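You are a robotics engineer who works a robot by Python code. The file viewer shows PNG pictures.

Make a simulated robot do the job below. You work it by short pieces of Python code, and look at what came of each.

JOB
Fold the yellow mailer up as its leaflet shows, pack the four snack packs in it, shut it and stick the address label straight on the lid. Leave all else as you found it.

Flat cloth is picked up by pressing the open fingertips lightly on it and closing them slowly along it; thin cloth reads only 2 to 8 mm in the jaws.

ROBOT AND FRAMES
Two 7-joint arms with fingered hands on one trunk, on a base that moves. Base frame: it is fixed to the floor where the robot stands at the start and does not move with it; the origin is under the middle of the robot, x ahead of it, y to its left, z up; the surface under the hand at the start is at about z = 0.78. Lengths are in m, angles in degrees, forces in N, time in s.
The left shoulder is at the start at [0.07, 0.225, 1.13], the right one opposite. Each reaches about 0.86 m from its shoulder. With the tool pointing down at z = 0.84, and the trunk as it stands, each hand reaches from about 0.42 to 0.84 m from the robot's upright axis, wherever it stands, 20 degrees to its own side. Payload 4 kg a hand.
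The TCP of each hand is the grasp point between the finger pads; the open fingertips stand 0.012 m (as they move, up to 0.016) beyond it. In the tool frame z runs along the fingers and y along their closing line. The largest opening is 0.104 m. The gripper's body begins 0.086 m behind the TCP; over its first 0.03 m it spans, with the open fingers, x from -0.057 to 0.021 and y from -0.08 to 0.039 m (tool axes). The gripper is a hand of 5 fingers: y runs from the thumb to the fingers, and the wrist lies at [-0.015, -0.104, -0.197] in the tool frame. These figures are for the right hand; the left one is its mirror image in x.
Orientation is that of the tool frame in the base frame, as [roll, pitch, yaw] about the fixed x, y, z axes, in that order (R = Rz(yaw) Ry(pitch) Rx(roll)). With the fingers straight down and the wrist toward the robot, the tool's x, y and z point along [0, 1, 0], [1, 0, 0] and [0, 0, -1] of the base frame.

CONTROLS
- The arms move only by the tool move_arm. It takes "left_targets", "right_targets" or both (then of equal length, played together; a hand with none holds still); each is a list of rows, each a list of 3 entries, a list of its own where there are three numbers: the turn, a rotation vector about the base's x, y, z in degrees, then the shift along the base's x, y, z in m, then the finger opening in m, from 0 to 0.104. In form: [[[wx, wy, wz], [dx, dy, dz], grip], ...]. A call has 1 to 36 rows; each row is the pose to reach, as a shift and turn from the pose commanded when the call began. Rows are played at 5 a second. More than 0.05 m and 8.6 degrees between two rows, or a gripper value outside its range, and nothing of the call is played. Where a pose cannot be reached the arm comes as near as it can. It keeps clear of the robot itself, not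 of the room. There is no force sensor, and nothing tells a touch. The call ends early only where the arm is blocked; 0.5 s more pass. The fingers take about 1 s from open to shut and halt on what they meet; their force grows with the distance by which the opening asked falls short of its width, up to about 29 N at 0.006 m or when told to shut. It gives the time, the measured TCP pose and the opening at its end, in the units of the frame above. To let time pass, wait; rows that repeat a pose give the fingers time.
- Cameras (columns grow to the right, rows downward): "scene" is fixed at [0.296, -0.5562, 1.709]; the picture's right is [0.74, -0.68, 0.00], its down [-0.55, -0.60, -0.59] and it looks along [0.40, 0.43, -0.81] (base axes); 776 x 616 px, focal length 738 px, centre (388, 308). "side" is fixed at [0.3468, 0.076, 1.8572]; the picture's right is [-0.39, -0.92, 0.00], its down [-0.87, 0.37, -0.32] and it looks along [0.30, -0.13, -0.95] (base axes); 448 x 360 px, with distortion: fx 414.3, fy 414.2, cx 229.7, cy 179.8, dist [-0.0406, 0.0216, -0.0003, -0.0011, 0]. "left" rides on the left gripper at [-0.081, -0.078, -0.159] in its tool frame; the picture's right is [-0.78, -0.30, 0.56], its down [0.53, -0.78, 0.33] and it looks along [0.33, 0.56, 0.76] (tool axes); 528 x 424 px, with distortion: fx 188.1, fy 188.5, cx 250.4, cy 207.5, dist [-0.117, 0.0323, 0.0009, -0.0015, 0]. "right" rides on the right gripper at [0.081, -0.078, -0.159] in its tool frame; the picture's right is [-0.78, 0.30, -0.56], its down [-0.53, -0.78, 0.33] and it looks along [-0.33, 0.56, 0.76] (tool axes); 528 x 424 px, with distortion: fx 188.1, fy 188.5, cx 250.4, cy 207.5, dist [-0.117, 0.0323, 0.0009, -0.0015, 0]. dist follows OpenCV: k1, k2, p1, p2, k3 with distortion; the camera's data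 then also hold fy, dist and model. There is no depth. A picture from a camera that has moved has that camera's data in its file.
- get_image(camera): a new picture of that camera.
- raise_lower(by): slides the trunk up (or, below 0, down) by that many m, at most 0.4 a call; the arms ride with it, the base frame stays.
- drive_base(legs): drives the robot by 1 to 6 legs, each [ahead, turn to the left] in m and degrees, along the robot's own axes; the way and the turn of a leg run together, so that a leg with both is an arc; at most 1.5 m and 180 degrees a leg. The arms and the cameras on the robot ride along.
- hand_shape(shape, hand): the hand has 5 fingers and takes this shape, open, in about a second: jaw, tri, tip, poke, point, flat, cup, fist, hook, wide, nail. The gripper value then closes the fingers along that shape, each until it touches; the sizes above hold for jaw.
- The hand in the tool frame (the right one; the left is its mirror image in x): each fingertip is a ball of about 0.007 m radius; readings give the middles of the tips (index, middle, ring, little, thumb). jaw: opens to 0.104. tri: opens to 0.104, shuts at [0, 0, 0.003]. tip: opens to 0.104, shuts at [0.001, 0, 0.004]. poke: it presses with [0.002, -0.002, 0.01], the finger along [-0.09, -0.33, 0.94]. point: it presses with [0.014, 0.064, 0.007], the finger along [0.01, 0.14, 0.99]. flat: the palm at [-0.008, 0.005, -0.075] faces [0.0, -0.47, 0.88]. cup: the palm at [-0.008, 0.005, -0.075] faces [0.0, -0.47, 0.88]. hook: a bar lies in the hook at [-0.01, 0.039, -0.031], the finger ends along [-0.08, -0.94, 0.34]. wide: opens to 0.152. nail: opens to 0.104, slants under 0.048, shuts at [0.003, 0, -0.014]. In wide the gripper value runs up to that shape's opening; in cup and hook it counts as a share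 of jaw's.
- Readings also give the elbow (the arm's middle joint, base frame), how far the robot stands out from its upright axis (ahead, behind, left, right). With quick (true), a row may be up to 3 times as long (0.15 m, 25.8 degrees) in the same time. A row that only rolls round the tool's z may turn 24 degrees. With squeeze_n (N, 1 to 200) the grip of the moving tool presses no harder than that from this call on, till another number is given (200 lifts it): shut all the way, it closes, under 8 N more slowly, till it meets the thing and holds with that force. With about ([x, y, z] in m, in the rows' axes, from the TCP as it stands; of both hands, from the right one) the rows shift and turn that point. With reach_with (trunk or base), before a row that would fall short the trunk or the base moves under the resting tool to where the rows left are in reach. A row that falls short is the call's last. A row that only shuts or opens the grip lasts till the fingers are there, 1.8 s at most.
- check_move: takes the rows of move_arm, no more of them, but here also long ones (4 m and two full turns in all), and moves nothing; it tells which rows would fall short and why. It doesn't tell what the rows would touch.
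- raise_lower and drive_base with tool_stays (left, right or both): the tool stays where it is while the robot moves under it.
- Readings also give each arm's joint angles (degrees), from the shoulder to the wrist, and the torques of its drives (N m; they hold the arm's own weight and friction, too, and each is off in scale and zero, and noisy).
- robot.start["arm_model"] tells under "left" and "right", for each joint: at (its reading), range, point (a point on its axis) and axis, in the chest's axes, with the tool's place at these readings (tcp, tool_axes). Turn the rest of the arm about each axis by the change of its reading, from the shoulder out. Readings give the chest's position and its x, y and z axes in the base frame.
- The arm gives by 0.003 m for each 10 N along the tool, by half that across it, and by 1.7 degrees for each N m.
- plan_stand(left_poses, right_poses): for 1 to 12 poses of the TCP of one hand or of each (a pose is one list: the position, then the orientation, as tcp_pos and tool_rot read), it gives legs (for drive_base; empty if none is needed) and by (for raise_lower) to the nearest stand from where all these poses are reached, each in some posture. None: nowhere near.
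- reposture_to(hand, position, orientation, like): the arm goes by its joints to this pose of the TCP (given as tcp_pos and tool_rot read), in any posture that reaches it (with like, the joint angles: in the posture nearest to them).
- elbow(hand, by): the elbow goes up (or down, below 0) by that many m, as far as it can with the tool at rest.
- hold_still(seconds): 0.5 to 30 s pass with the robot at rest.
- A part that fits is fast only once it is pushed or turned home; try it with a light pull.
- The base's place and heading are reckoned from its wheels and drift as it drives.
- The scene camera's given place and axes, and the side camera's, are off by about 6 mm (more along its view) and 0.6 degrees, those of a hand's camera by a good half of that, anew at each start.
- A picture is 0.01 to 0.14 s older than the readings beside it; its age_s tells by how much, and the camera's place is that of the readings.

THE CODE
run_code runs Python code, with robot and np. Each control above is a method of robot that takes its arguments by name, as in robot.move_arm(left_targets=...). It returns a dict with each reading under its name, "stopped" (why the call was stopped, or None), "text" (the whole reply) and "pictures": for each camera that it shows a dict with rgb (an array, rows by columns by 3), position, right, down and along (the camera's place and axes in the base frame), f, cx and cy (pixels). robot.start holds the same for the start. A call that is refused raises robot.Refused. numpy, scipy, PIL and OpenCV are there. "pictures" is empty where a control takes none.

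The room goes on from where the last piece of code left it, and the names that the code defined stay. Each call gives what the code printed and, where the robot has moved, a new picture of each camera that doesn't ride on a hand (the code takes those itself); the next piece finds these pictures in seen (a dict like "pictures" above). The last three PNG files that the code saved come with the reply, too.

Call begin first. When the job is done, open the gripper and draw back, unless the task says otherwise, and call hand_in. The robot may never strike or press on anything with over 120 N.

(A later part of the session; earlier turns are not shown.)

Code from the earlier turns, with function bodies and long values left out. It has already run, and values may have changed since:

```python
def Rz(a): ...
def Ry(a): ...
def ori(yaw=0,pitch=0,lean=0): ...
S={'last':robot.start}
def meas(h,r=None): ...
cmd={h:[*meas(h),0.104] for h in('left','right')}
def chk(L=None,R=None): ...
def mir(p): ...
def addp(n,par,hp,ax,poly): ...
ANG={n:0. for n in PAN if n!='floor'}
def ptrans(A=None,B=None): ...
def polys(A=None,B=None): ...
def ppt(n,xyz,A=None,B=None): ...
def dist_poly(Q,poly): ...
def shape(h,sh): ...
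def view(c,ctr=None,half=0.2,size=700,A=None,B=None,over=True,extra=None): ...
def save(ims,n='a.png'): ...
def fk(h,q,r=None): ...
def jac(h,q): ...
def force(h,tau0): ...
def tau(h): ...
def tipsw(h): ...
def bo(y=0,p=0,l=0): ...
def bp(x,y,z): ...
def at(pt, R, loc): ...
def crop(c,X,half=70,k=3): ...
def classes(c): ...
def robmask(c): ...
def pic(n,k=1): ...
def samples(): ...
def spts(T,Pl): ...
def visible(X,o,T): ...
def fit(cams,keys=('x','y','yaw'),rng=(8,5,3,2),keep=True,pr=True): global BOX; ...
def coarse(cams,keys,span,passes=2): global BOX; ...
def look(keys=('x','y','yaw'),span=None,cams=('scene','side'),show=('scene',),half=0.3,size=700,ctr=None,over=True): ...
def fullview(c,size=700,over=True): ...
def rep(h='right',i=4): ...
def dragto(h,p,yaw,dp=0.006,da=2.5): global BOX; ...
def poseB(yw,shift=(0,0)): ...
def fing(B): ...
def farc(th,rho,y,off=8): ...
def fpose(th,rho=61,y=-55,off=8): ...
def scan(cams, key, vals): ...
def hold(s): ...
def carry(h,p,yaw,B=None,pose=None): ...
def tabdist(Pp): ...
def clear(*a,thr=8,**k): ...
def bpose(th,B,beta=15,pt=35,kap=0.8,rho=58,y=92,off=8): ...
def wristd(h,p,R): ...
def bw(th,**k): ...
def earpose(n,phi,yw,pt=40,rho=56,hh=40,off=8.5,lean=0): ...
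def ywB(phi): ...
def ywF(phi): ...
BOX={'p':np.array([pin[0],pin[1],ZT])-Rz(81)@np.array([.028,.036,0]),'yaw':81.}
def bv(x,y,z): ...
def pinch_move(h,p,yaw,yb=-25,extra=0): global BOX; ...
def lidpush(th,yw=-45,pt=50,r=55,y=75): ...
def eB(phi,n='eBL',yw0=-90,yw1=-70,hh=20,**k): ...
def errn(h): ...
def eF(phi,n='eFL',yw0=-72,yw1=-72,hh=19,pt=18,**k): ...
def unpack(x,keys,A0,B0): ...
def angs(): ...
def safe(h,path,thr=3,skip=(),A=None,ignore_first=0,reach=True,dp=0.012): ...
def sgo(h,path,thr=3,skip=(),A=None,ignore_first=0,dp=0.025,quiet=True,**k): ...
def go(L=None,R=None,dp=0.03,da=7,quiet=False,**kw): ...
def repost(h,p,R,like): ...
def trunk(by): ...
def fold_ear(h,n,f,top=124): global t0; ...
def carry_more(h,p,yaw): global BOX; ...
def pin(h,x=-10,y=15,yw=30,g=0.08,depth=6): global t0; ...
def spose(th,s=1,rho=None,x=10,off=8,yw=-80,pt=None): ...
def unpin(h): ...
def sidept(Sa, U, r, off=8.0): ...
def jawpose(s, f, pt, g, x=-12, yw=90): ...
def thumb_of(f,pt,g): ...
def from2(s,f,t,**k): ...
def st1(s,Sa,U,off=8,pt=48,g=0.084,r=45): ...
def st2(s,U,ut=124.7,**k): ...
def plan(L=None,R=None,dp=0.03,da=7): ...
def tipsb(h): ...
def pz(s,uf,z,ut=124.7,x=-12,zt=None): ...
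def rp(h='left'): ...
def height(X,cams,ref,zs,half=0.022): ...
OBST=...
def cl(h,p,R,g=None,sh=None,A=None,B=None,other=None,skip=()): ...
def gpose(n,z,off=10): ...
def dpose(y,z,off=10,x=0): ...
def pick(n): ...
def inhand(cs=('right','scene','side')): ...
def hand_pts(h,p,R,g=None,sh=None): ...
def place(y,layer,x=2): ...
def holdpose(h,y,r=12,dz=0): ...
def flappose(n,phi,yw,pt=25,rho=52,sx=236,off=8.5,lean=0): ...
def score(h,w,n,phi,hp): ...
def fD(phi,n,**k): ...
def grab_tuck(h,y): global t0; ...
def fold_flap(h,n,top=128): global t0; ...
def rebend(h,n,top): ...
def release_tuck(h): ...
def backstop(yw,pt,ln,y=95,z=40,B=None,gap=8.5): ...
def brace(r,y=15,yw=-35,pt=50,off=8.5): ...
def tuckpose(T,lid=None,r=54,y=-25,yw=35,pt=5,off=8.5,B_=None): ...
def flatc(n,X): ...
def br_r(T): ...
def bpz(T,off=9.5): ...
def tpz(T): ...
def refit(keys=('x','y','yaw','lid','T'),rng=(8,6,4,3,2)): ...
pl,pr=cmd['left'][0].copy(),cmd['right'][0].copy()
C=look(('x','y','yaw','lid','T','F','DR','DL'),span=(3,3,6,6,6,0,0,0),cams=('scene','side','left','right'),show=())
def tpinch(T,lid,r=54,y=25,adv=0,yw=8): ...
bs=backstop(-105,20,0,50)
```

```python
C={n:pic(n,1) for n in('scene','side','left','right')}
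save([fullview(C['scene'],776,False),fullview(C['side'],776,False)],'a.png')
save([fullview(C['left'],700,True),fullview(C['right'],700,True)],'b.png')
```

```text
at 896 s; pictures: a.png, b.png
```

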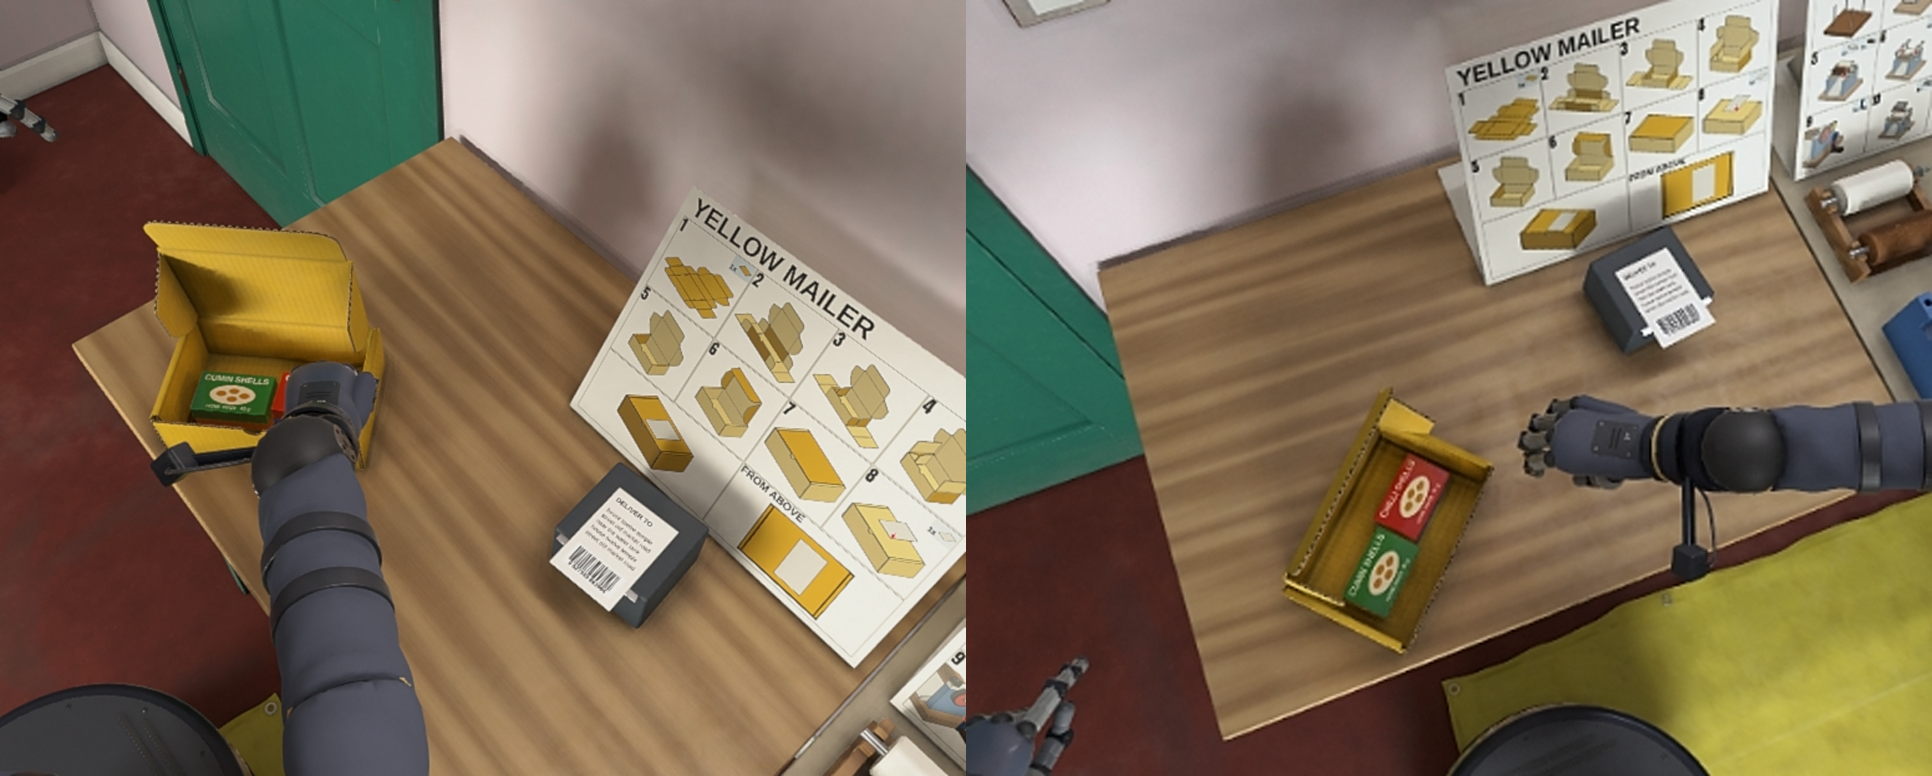

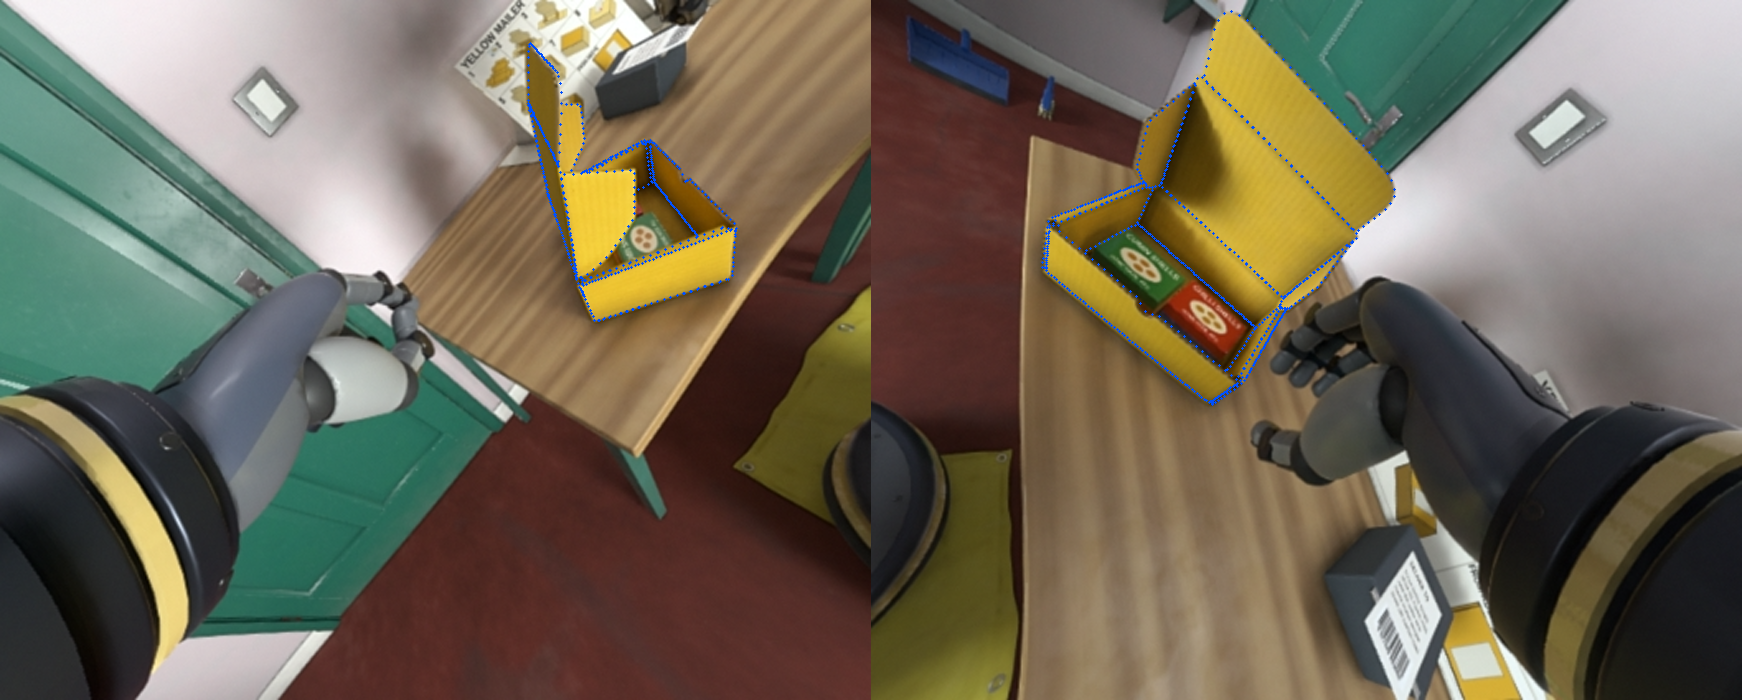

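```python
refit(('x','y','yaw','lid','T'))
pb,Rb=backstop(-105,20,0,50)
pb2,_=backstop(-105,20,0,50,gap=30)
pb3,_=backstop(-105,20,0,130,gap=45,z=80)
print(pb,pb2,pb3, wristd('left',pb,Rb))
path=[(pb3+[0,0.03,0.03],Rb,None),(pb3,Rb,None),(pb2,Rb,None),(pb,Rb,None)]
print(safe('left',path,thr=3,skip=[('B','ix')]))
for p in path: print(clear('left',*p[:2],0.104,thr=25))
print(S['last']['left_joints_deg'] if 'left_joints_deg' in S['last'] else list(S['last'].keys()))
```

```text
fit [0.541  0.0795] yaw 42.1 {'lid': 12.8, 'T': 12.0} med 0.53 n 2258
[0.5557 0.2325 0.798 ] [0.5716 0.2469 0.798 ] [0.5291 0.3163 0.838 ] 0.5314693220242996
True


B:ix2=23
B:ix2=1 lid:ix0=9 eBL:th1=12 SL:th1=14 rL:th1=22 IL:th1=16 DL:ix0=20
['stopped', 'text', 'time_s', 'left_tcp_pos', 'left_tool_rot', 'left_finger_gap', 'left_shape', 'left_fingertips', 'left_joint angles', 'left_joint torques', 'left_elbow', 'right_tcp_pos', 'right_tool_rot', 'right_finger_gap', 'right_shape', 'right_fingertips', 'right_joint angles', 'right_joint torques', 'right_elbow', "right joints allow a turn about the tool's z of", 'trunk travel left (down, up)', 'robot x, y, heading', 'stands out', 'chest position', 'chest axes', 'pictures']
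at 896 s; pictures: scene, side
```

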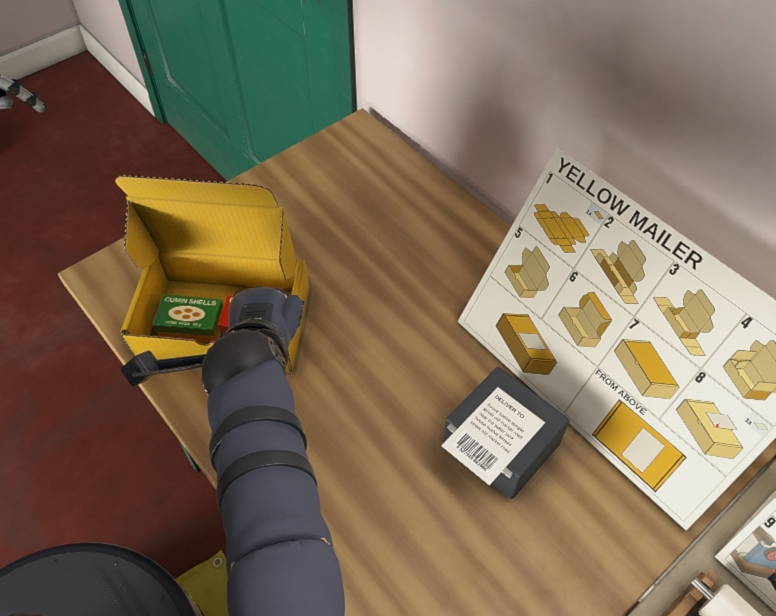

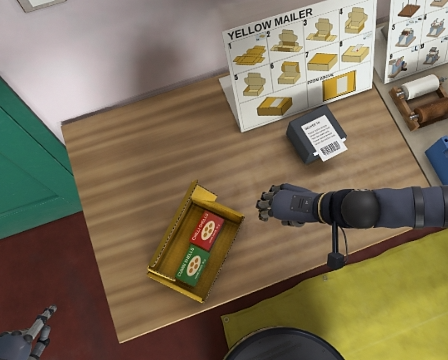

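```python
sgo('left',path[:3],thr=3,skip=[('B','ix')])
print(S['last']['left_joint angles'])
go(L=[path[3]],dp=0.006)
print(clear('left',pb,Rb,0.104,thr=25,A={'lid':0}))
C=refit(('x','y','yaw','lid','T'))
save([fullview(C['left'],700,True),view(C['side'],half=0.25)],'b.png')
```

```text
[41.4, 49.4, -61.5, 68.8, -51.3, 43.2, 94.9]
left p [0.5561 0.2326 0.7975] err mm [ 0.4  0.1 -0.5] rot err [-0.2 -0.   0.3] gap 0.0 q [ 40  51 -63  75 -52  39  97]
B:ix2=1 lid:ix0=9 eBL:th1=12 SL:th1=14 rL:th1=22 IL:th1=16 DL:palm=14
fit [0.541  0.0789] yaw 42.0 {'lid': 13.7, 'T': 9.1} med 0.50 n 2003
at 901 s; pictures: scene, side, b.png
```

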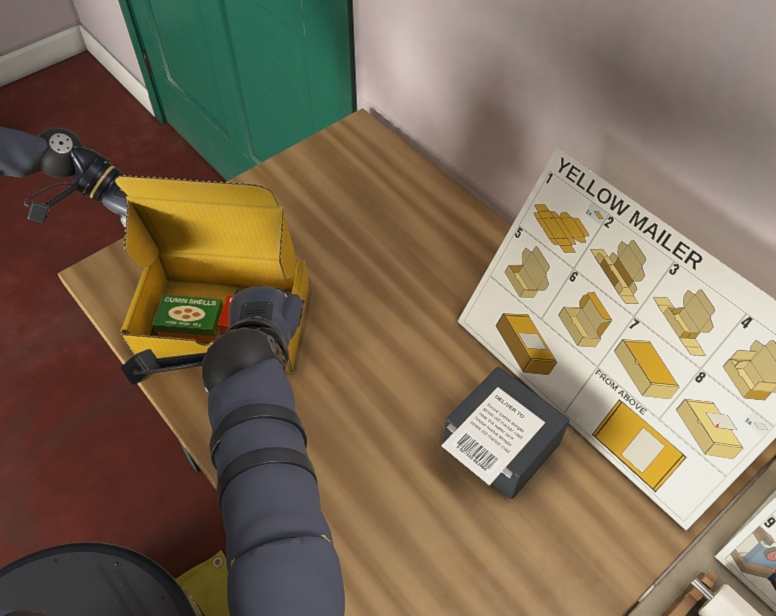

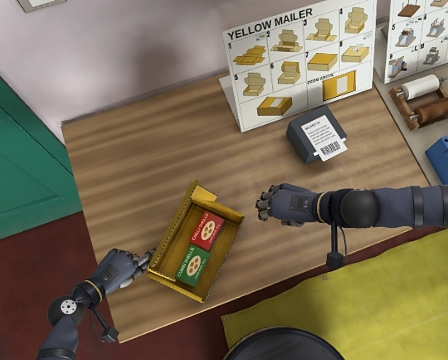

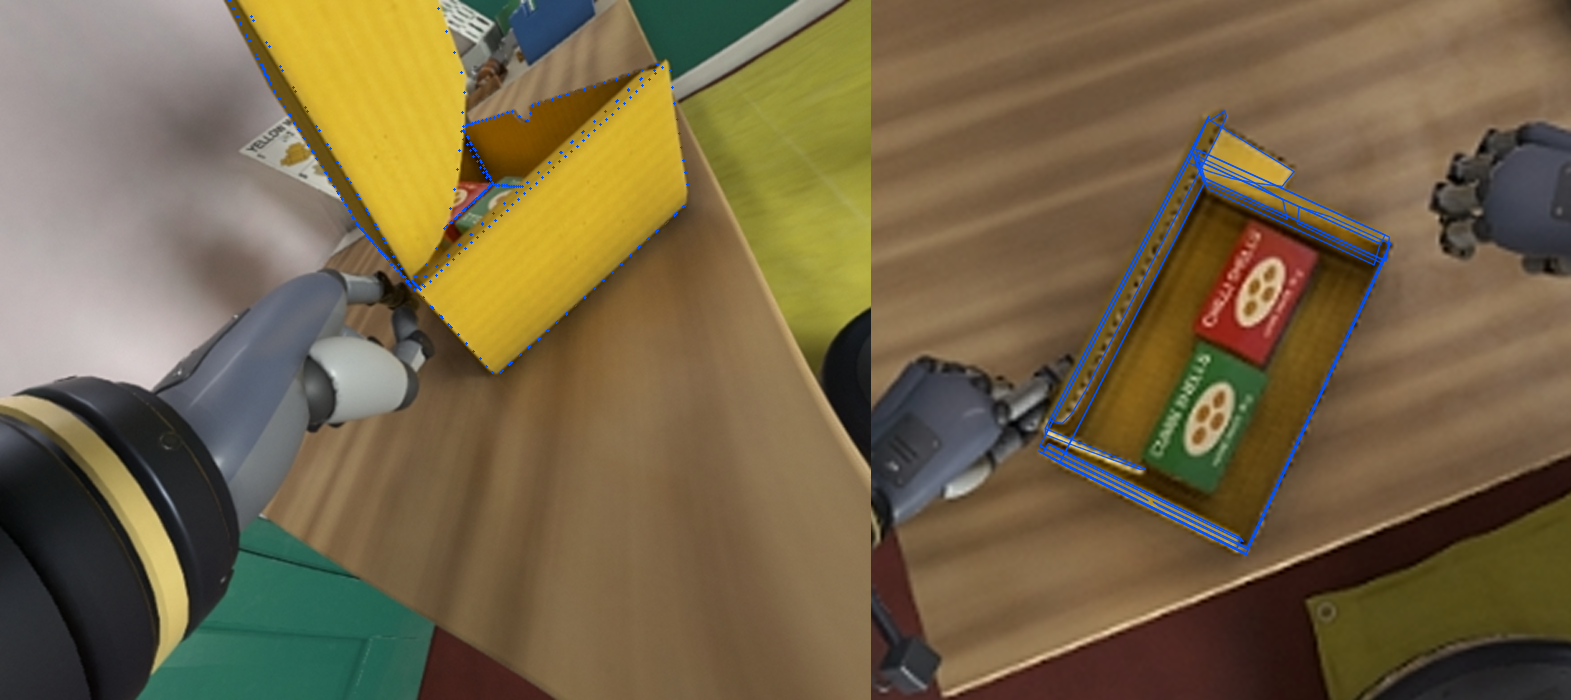

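```python
ANG['T']=11.5; ANG['lid']=13
for y in (25,40):
    p0,R0_=tpinch(11.5,13,y=y)
    pre=p0-R0_[:,2]*0.04
    up=np.array([cmd['right'][0][0]-0.02,cmd['right'][0][1],1.10])
    path=[(up,R0_,0.03),(pre,R0_,0.03),(p0,R0_,0.03)]
    print(y,p0,pre,wristd('right',pre,R0_),safe('right',path,thr=3))
    for (T,l,a) in [(11.5,13,0),(30,8,0),(60,4,-3),(85,3,-6),(106,3,-10)]:
        p,R=tpinch(T,l,y=y,adv=a)
        print('  ',T,l,np.round(p,3),'%.2f'%wristd('right',p,R),clear('right',p,R,0.002,A={'T':T,'lid':l},skip=[('T','')],thr=12))
print(S['last']['right_joint angles'],S['last']['chest position'])
```

```text
25 [0.5454 0.1167 1.0478] [0.5341 0.1065 1.0848] 0.4086232310381306 True
   11.5 13 [0.545 0.117 1.048] 0.42 
   30 8 [0.546 0.117 1.043] 0.40 
   60 4 [0.541 0.112 1.025] 0.41 
   85 3 [0.537 0.109 1.003] 0.47 
   106 3 [0.538 0.11  0.983] 0.54 
40 [0.5354 0.1279 1.0478] [0.524  0.1176 1.0848] 0.4054738381666798 True
   11.5 13 [0.535 0.128 1.048] 0.42 
   30 8 [0.536 0.128 1.043] 0.40 
   60 4 [0.53  0.123 1.025] 0.41 
   85 3 [0.527 0.12  1.003] 0.47 
   106 3 [0.528 0.122 0.983] 0.54 
[93.1, 53.2, -110.3, 116.8, 63.3, -28.6, 26.5] [0.0009, -0.0006, 1.227]
at 901 s; pictures: scene, side
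```

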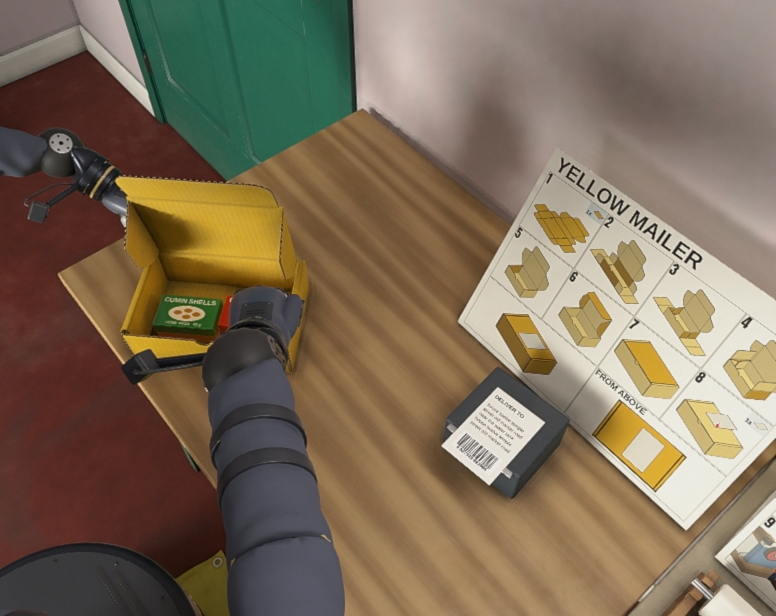

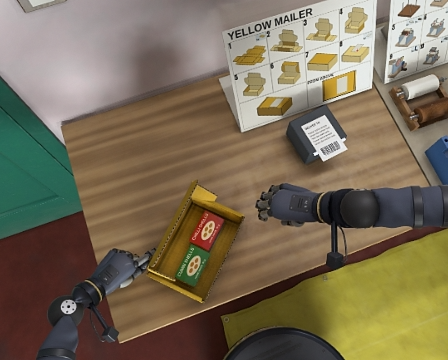

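```python
YP=35
p0,R0_=tpinch(11.5,13,y=YP)
pre=p0-R0_[:,2]*0.04
up=np.array([cmd['right'][0][0]-0.02,cmd['right'][0][1],1.10])
sgo('right',[(up,R0_,0.03),(pre,R0_,0.03)],thr=3,quiet=False)
C=refit(('x','y','yaw','lid','T'))
save([fullview(C['right'],700,True),view(C['scene'],ctr=p0,half=0.2)],'b.png')
```

```text
right p [0.5266 0.1143 1.0859] err mm [-0.8  0.4  1.1] rot err [-0.   0.1 -0.2] gap 0.0323 q [ 95  22 -94 109  44 -46  58]
fit [0.5407 0.0779] yaw 42.0 {'lid': 13.7, 'T': 8.4} med 0.60 n 1814
at 905 s; pictures: scene, side, b.png
```

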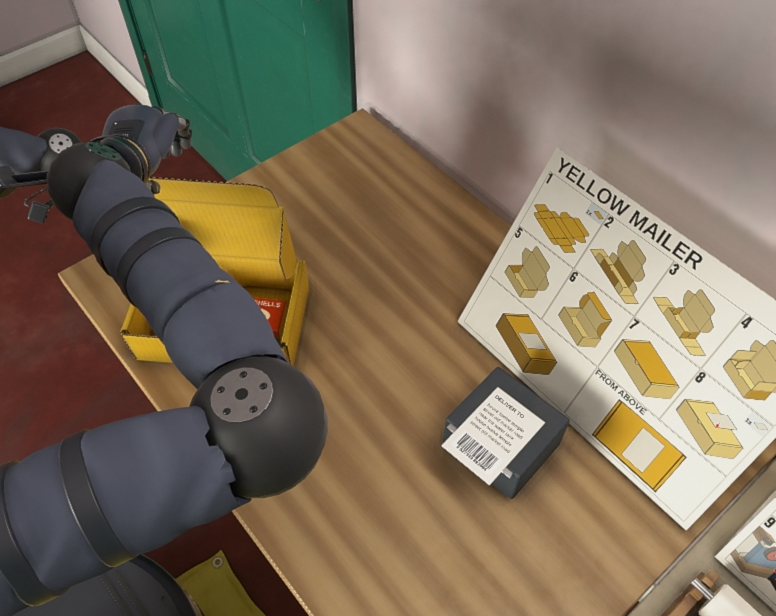

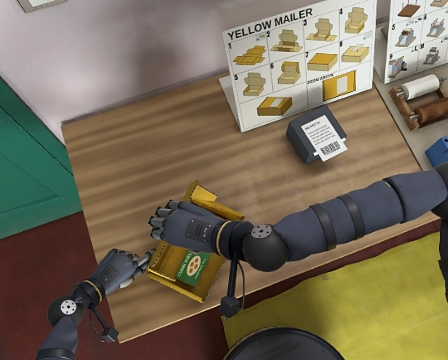

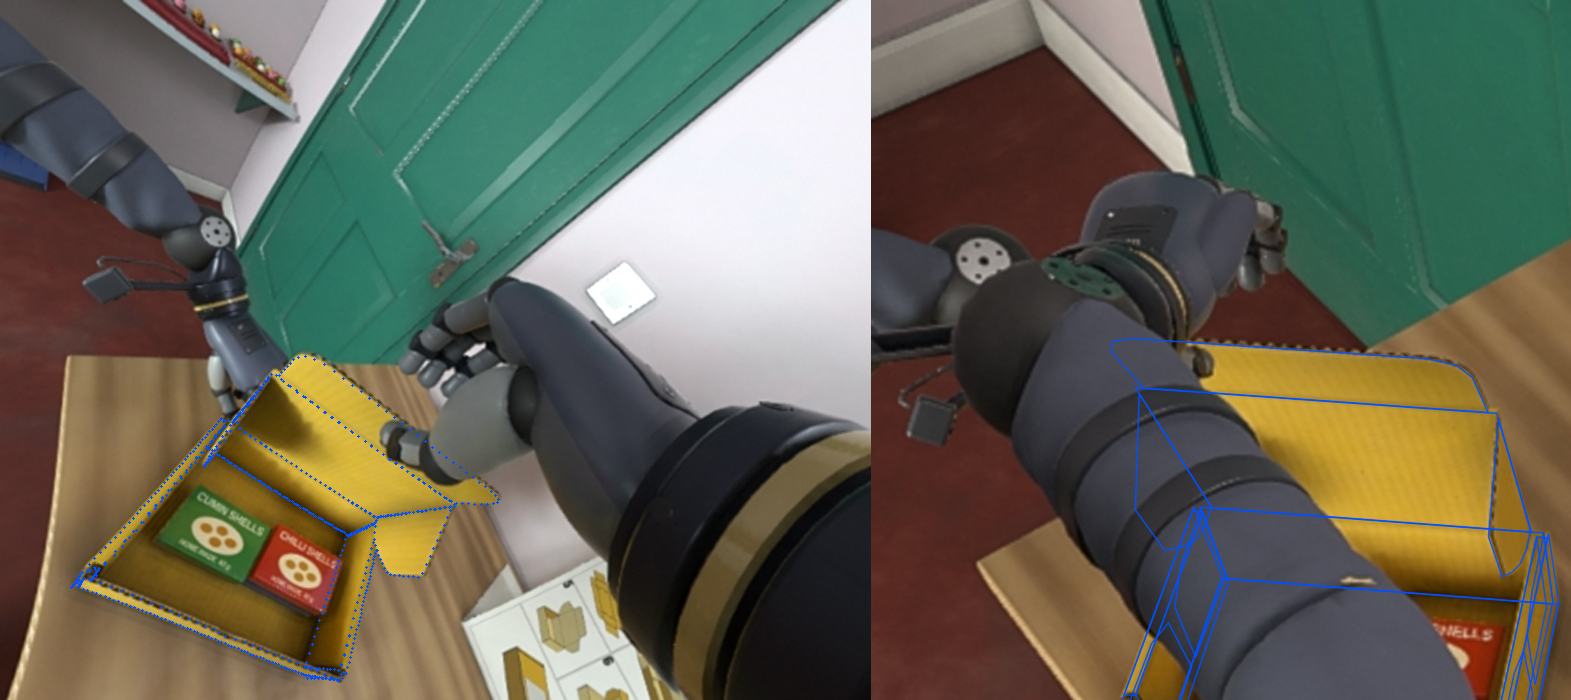

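```python
p0,R0_=tpinch(10,13.3,y=YP)
go(R=[(p0,R0_,0.03)],dp=0.012)
go(R=[(p0,R0_,0.012)],quiet=True)
go(R=[(p0,R0_,0.0)])
C=refit(('x','y','yaw','lid','T'))
print(np.round(tipsw('right'),4))
save([fullview(C['right'],700,True),view(C['scene'],ctr=p0,half=0.2)],'b.png')
```

```text
right p [0.5399 0.1231 1.0491] err mm [ 1.2 -0.3  1. ] rot err [ 0.  -0.1 -0. ] gap 0.0323 q [ 91  19 -97 104  40 -43  59]
right p [0.5395 0.123  1.0487] err mm [ 0.8 -0.4  0.6] rot err [ 0.1 -0.2 -0. ] gap 0.009 q [ 90  19 -97 104  39 -43  59]
fit [0.5404 0.0767] yaw 42.7 {'lid': 13.4, 'T': 4.8} med 0.60 n 1757
[[0.5421 0.133  1.049 ]
 [0.553  0.1208 1.0506]
 [0.5643 0.1114 1.0536]
 [0.5741 0.0993 1.065 ]
 [0.5369 0.1211 1.0484]]
at 908 s; pictures: scene, side, b.png
```

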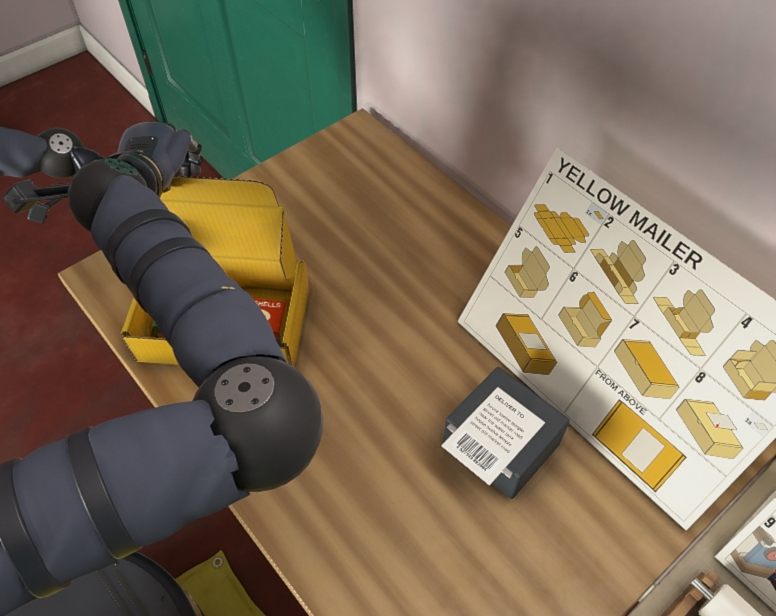

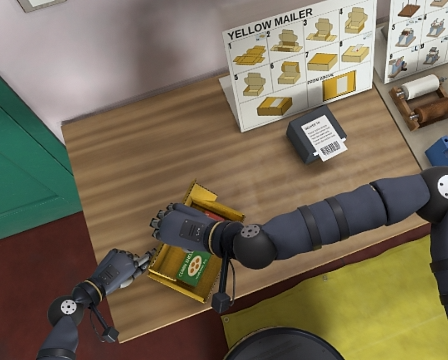

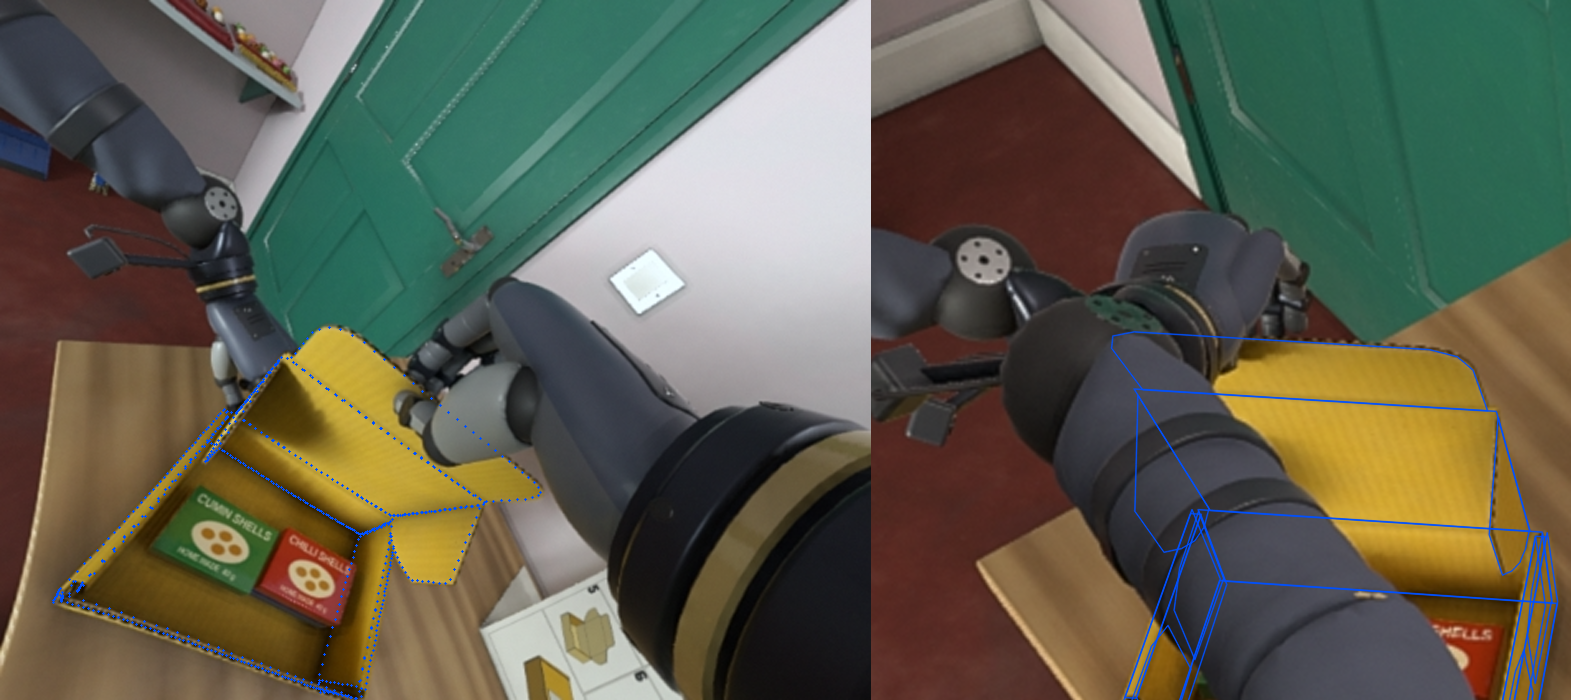

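```python
hold(0.6); print(S['last']['right_finger_gap'])
B0=dict(BOX)
def tp(T,l,a=0,r=54,y=None,g=0.0,yw=8):
    global BOX
    Bk=BOX; BOX=B0
    try: p,R=tpinch(T,l,r=r,y=YP if y is None else y,adv=a,yw=yw)
    finally: BOX=Bk
    return (p,R,g)
B0={'p':np.array([0.5407,0.0779,0.7795]),'yaw':42.0}
go(R=[tp(20,10.5),tp(30,8),tp(38,7,-1)],dp=0.008,da=4)
ANG['T']=36; ANG['lid']=7
C=refit(('x','y','yaw','lid','T'))
print(errn('left'))
save([fullview(C['right'],700,True),fullview(C['left'],700,True)],'b.png')
```

```text
0.0041
right p [0.5348 0.1204 1.0443] err mm [-1.8 -1.2  4.9] rot err [ 0.3 -0.2  0.1] gap 0.004 q [ 71  25 -88 112  -1 -40  71]
fit [0.5395 0.0764] yaw 42.0 {'lid': 11.6, 'T': 17.9} med 0.59 n 1671
2.3351970468141596
at 910 s; pictures: scene, side, b.png
```

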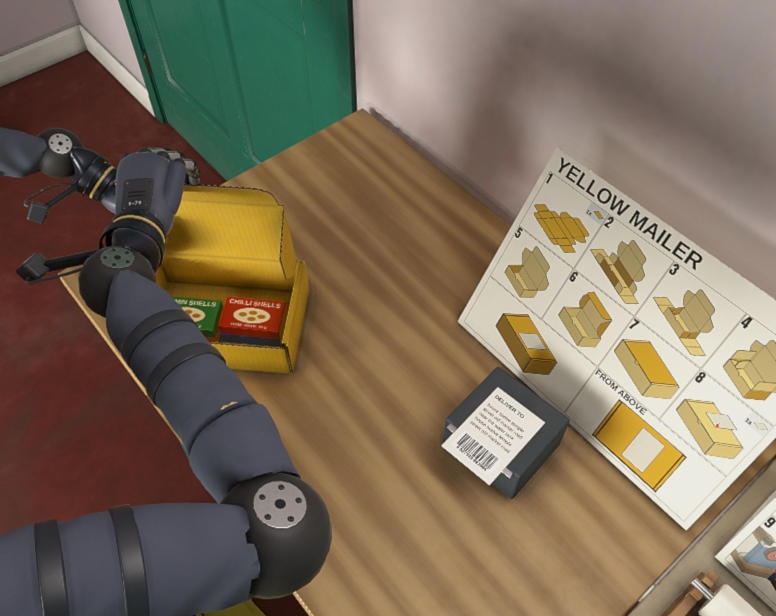

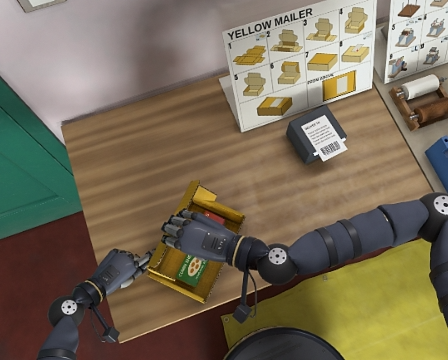

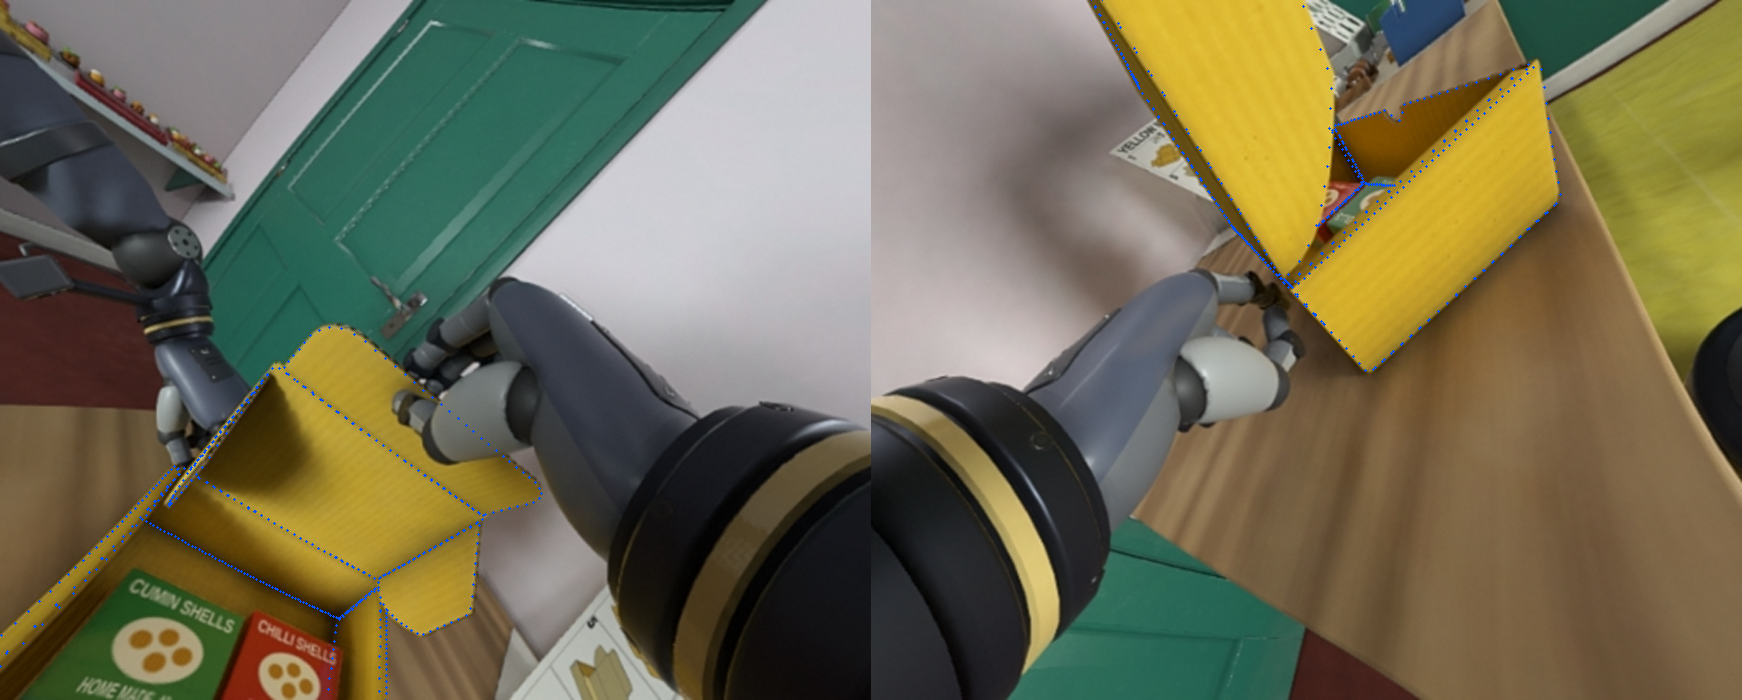

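```python
for T,l,a in [(44,6,-1),(50,5,-2),(56,4.5,-3)]:
    go(R=[tp(T,l,a)],dp=0.006,da=3,quiet=True)
    e=(meas('right')[0]-cmd['right'][0])*1000; print(T,np.round(Rz(-42)@e,1),S['last']['right_finger_gap'],round(errn('left'),1))
    if e[2]>9: break
ANG['T']=T-12; ANG['lid']=l+2
C=refit(('x','y','yaw','lid','T'),rng=(12,8,6,4,3,2))
save([fullview(C['right'],700,True),fullview(C['left'],700,True)],'b.png')
```

```text
44 [-2.1 -1.1  6.5] 0.0049 2.2
50 [-1.9 -0.9  5.5] 0.005 2.2
56 [-3.1  0.2  7.1] 0.0046 2.2
fit [0.5435 0.0808] yaw 41.7 {'lid': 10.5, 'T': 35.2} med 0.65 n 1534
at 913 s; pictures: scene, side, b.png
```

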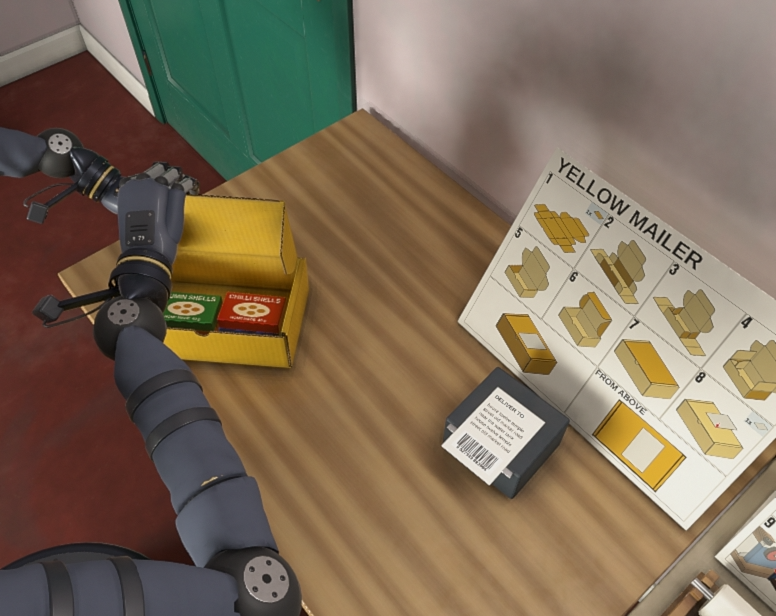

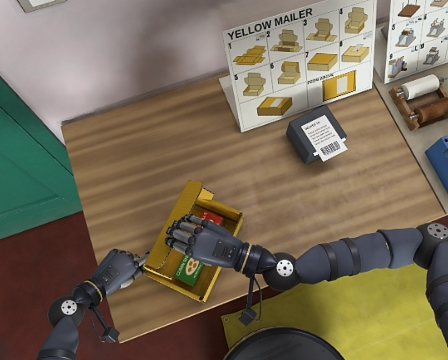

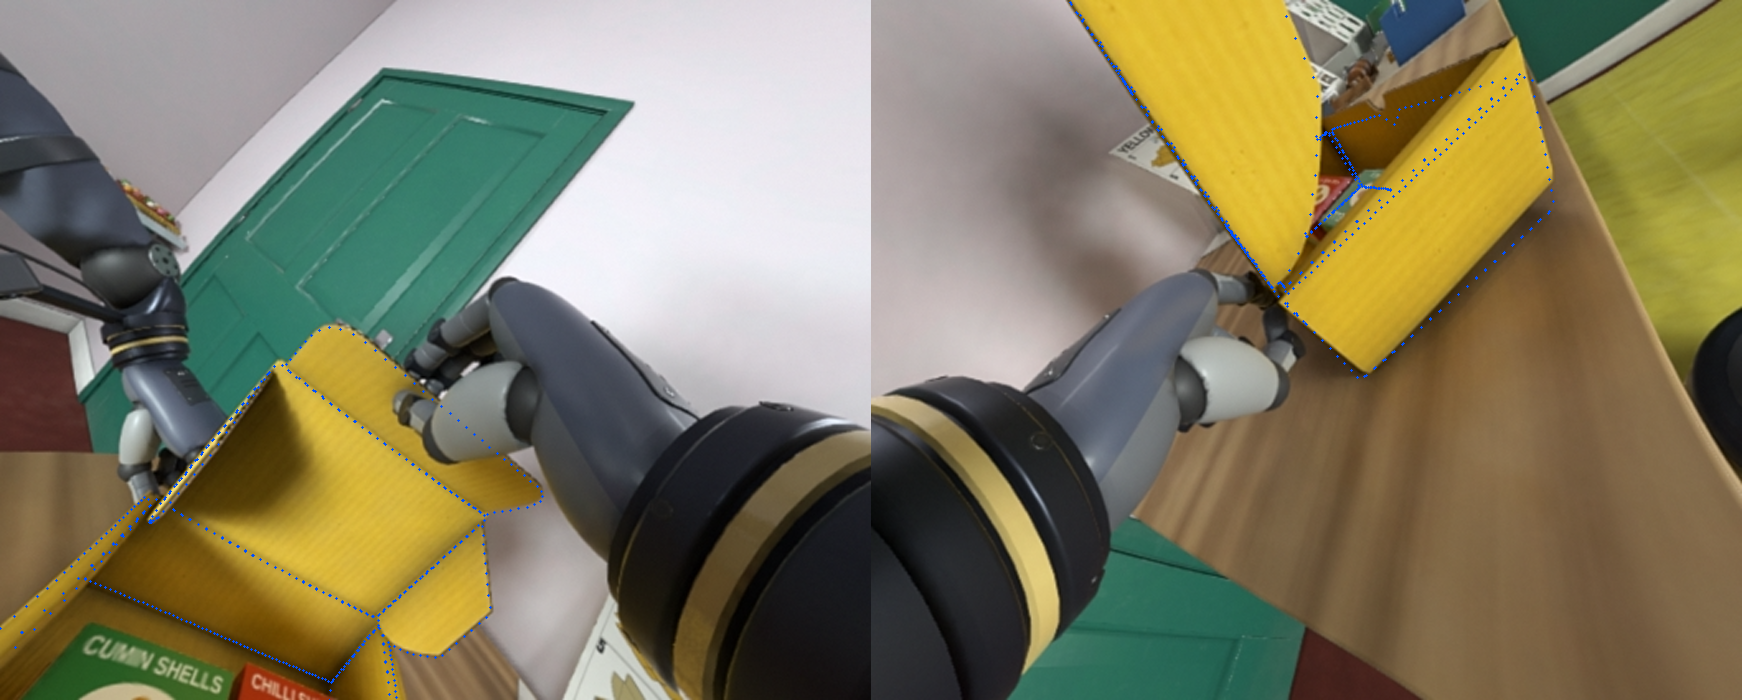

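```python
for T,l,a in [(54,10,-3),(54,15,-5)]:
    go(R=[tp(T,l,a)],dp=0.005,da=3,quiet=True)
    e=(meas('right')[0]-cmd['right'][0])*1000; print(T,np.round(Rz(-42)@e,1),S['last']['right_finger_gap'],round(errn('left'),1))
ANG['T']=44; ANG['lid']=18; BOX=dict(B0)
C=refit(('x','y','yaw','lid','T'),rng=(12,8,6,4,3,2))
save([fullview(C['right'],700,True),fullview(C['left'],700,True)],'b.png')
```

```text
54 [-2.6  0.3  4.8] 0.0048 2.4
54 [-2.6 -0.7  3.8] 0.0052 2.3
fit [0.5399 0.0771] yaw 42.0 {'lid': 17.2, 'T': 43.0} med 0.52 n 1730
at 915 s; pictures: scene, side, b.png
```

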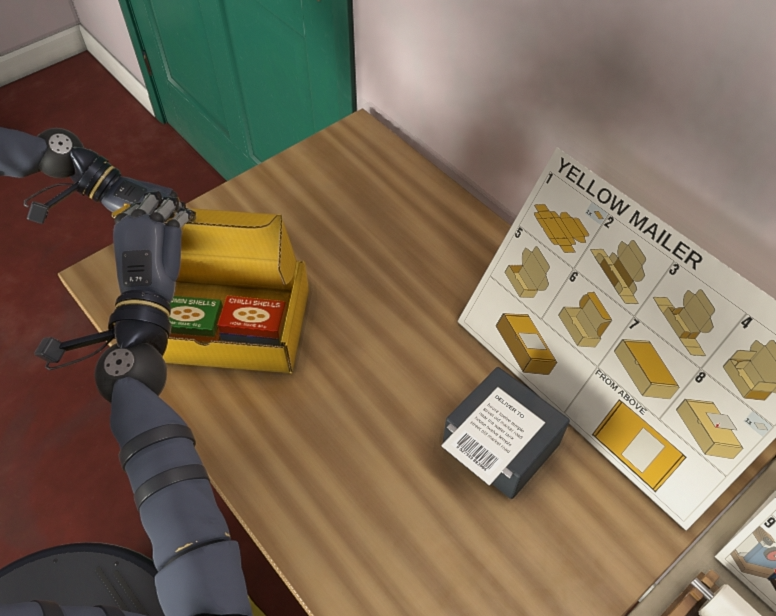

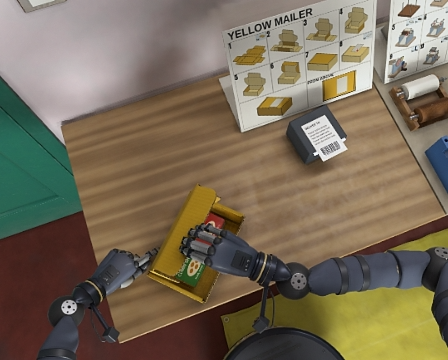

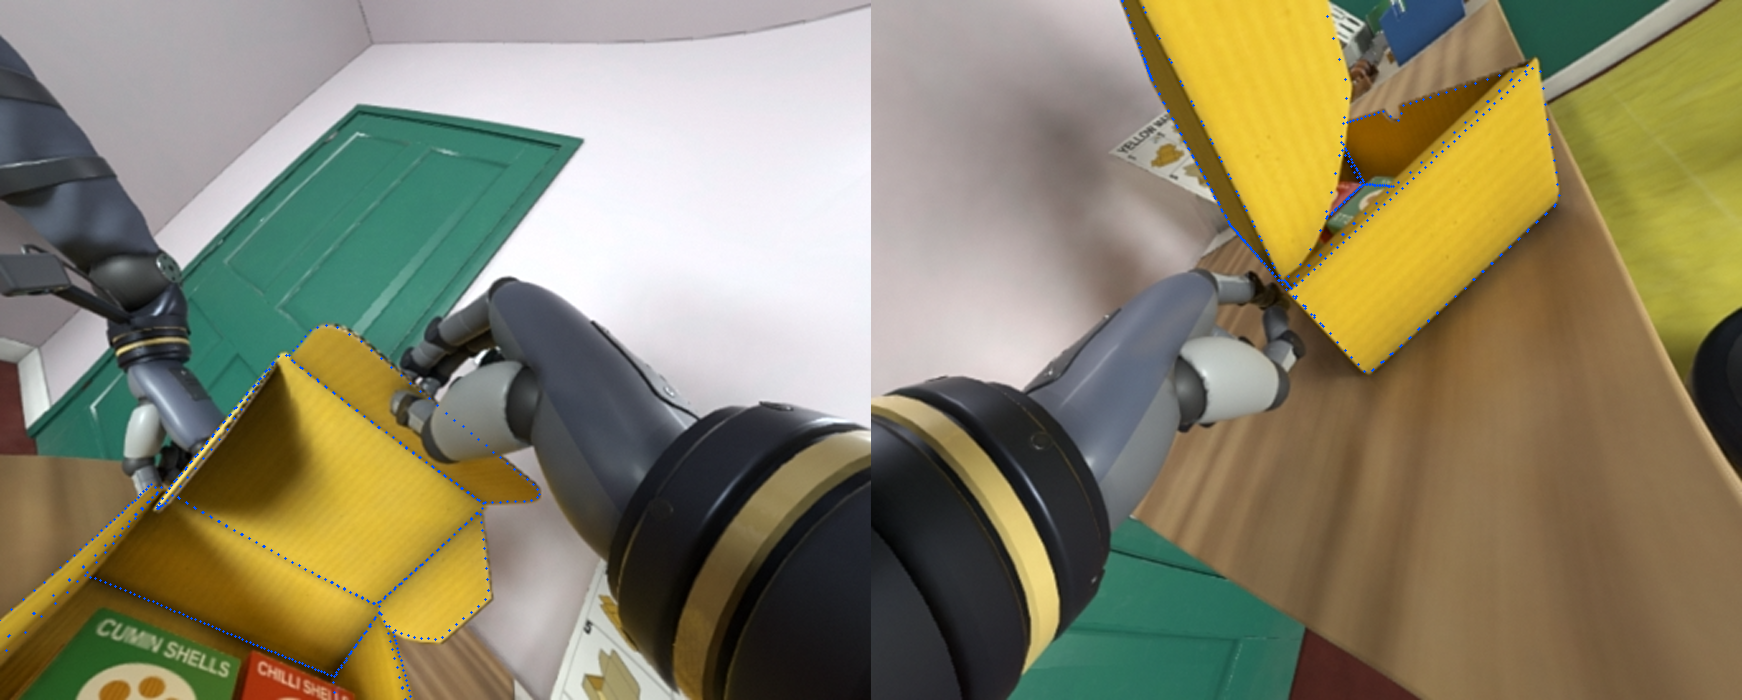

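```python
B0={'p':BOX['p'].copy(),'yaw':BOX['yaw']}
for T,l,a in [(65,16,-8),(80,16,-12),(92,16,-17),(102,16,-22),(110,16,-28),(110,14,-24)]:
    p,R,g=tp(T,l,a)
    wr=p+R@np.array([-15,-104,-197])/1000
    print(T,l,np.round(p,3),'wrist',np.round(wr,3),'%.2f'%wristd('right',p,R),clear('right',p,R,0.004,A={'T':T,'lid':l},skip=[('T','')],thr=25))
print(chk(R=[tp(*q) for q in [(65,16,-8),(80,16,-12),(92,16,-17),(102,16,-22),(110,16,-28)]])[:300])
print(S['last']['right_elbow'],S['last']['right_joint angles'])
```

```text
65 16 [0.506 0.094 1.006] wrist [ 0.363 -0.074  0.974] 0.42 
80 16 [0.505 0.093 0.991] wrist [ 0.369 -0.068  0.919] 0.46 
92 16 [0.507 0.094 0.98 ] wrist [ 0.379 -0.06   0.882] 0.49 
102 16 [0.509 0.097 0.971] wrist [ 0.388 -0.052  0.856] 0.52 
110 16 [0.512 0.099 0.964] wrist [ 0.394 -0.047  0.843] 0.53 
110 14 [0.515 0.102 0.967] wrist [ 0.4   -0.041  0.839] 0.54 table:wrist=23
every row is in reach
right fingertips at the last pose, as now bent (base frame): [[0.508, 0.107, 0.971], [0.517, 0.094, 0.972], [0.528, 0.079, 0.972], [0.529, 0.059, 0.974], [0.511, 0.101, 0.959]]
[0.2648, -0.3648, 0.9984] [39.4, 28.5, -72.0, 112.2, -51.1, -26.9, 86.4]
at 915 s; pictures: scene, side
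```

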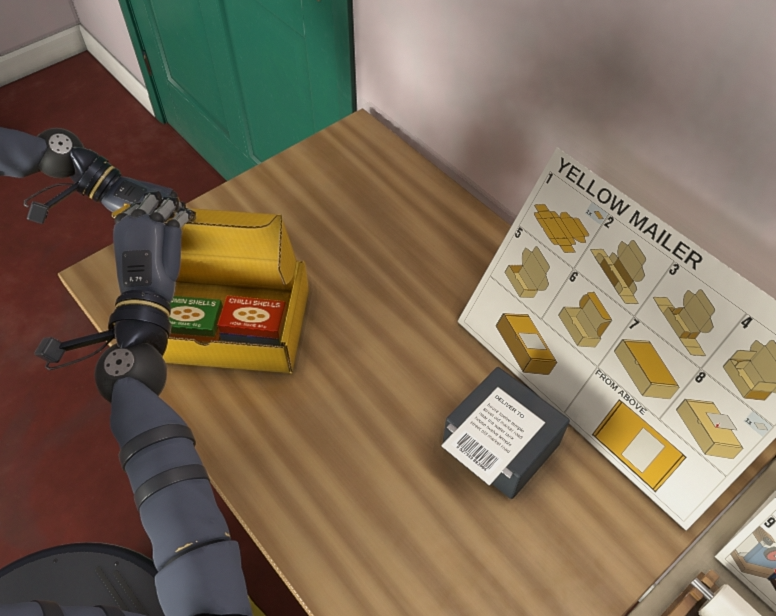

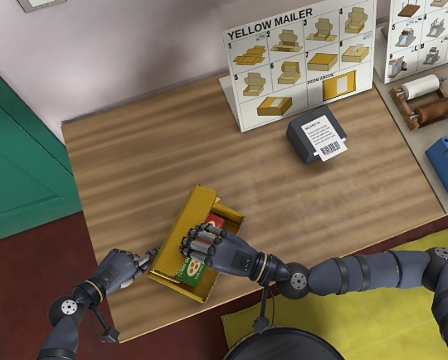

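```python
for T,l,a in [(65,16,-8),(74,16,-10),(83,16,-13)]:
    go(R=[tp(T,l,a)],dp=0.006,da=3,quiet=True)
    e=(meas('right')[0]-cmd['right'][0])*1000; print(T,np.round(Rz(-42)@e,1),S['last']['right_finger_gap'],round(errn('left'),1))
    if e[2]>9: break
ANG['T']=T-7; ANG['lid']=17
C=refit(('x','y','yaw','lid','T'),rng=(12,8,6,4,3,2))
save([fullview(C['right'],700,True),fullview(C['left'],700,True)],'b.png')
```

```text
65 [-3. -1.  5.] 0.0052 2.1
74 [-2.  -0.1  3.3] 0.0049 1.1
83 [-1.9  1.9  4.4] 0.0044 1.0
fit [0.5411 0.0807] yaw 41.6 {'lid': 18.3, 'T': 75.4} med 0.61 n 1618
at 918 s; pictures: scene, side, b.png
```

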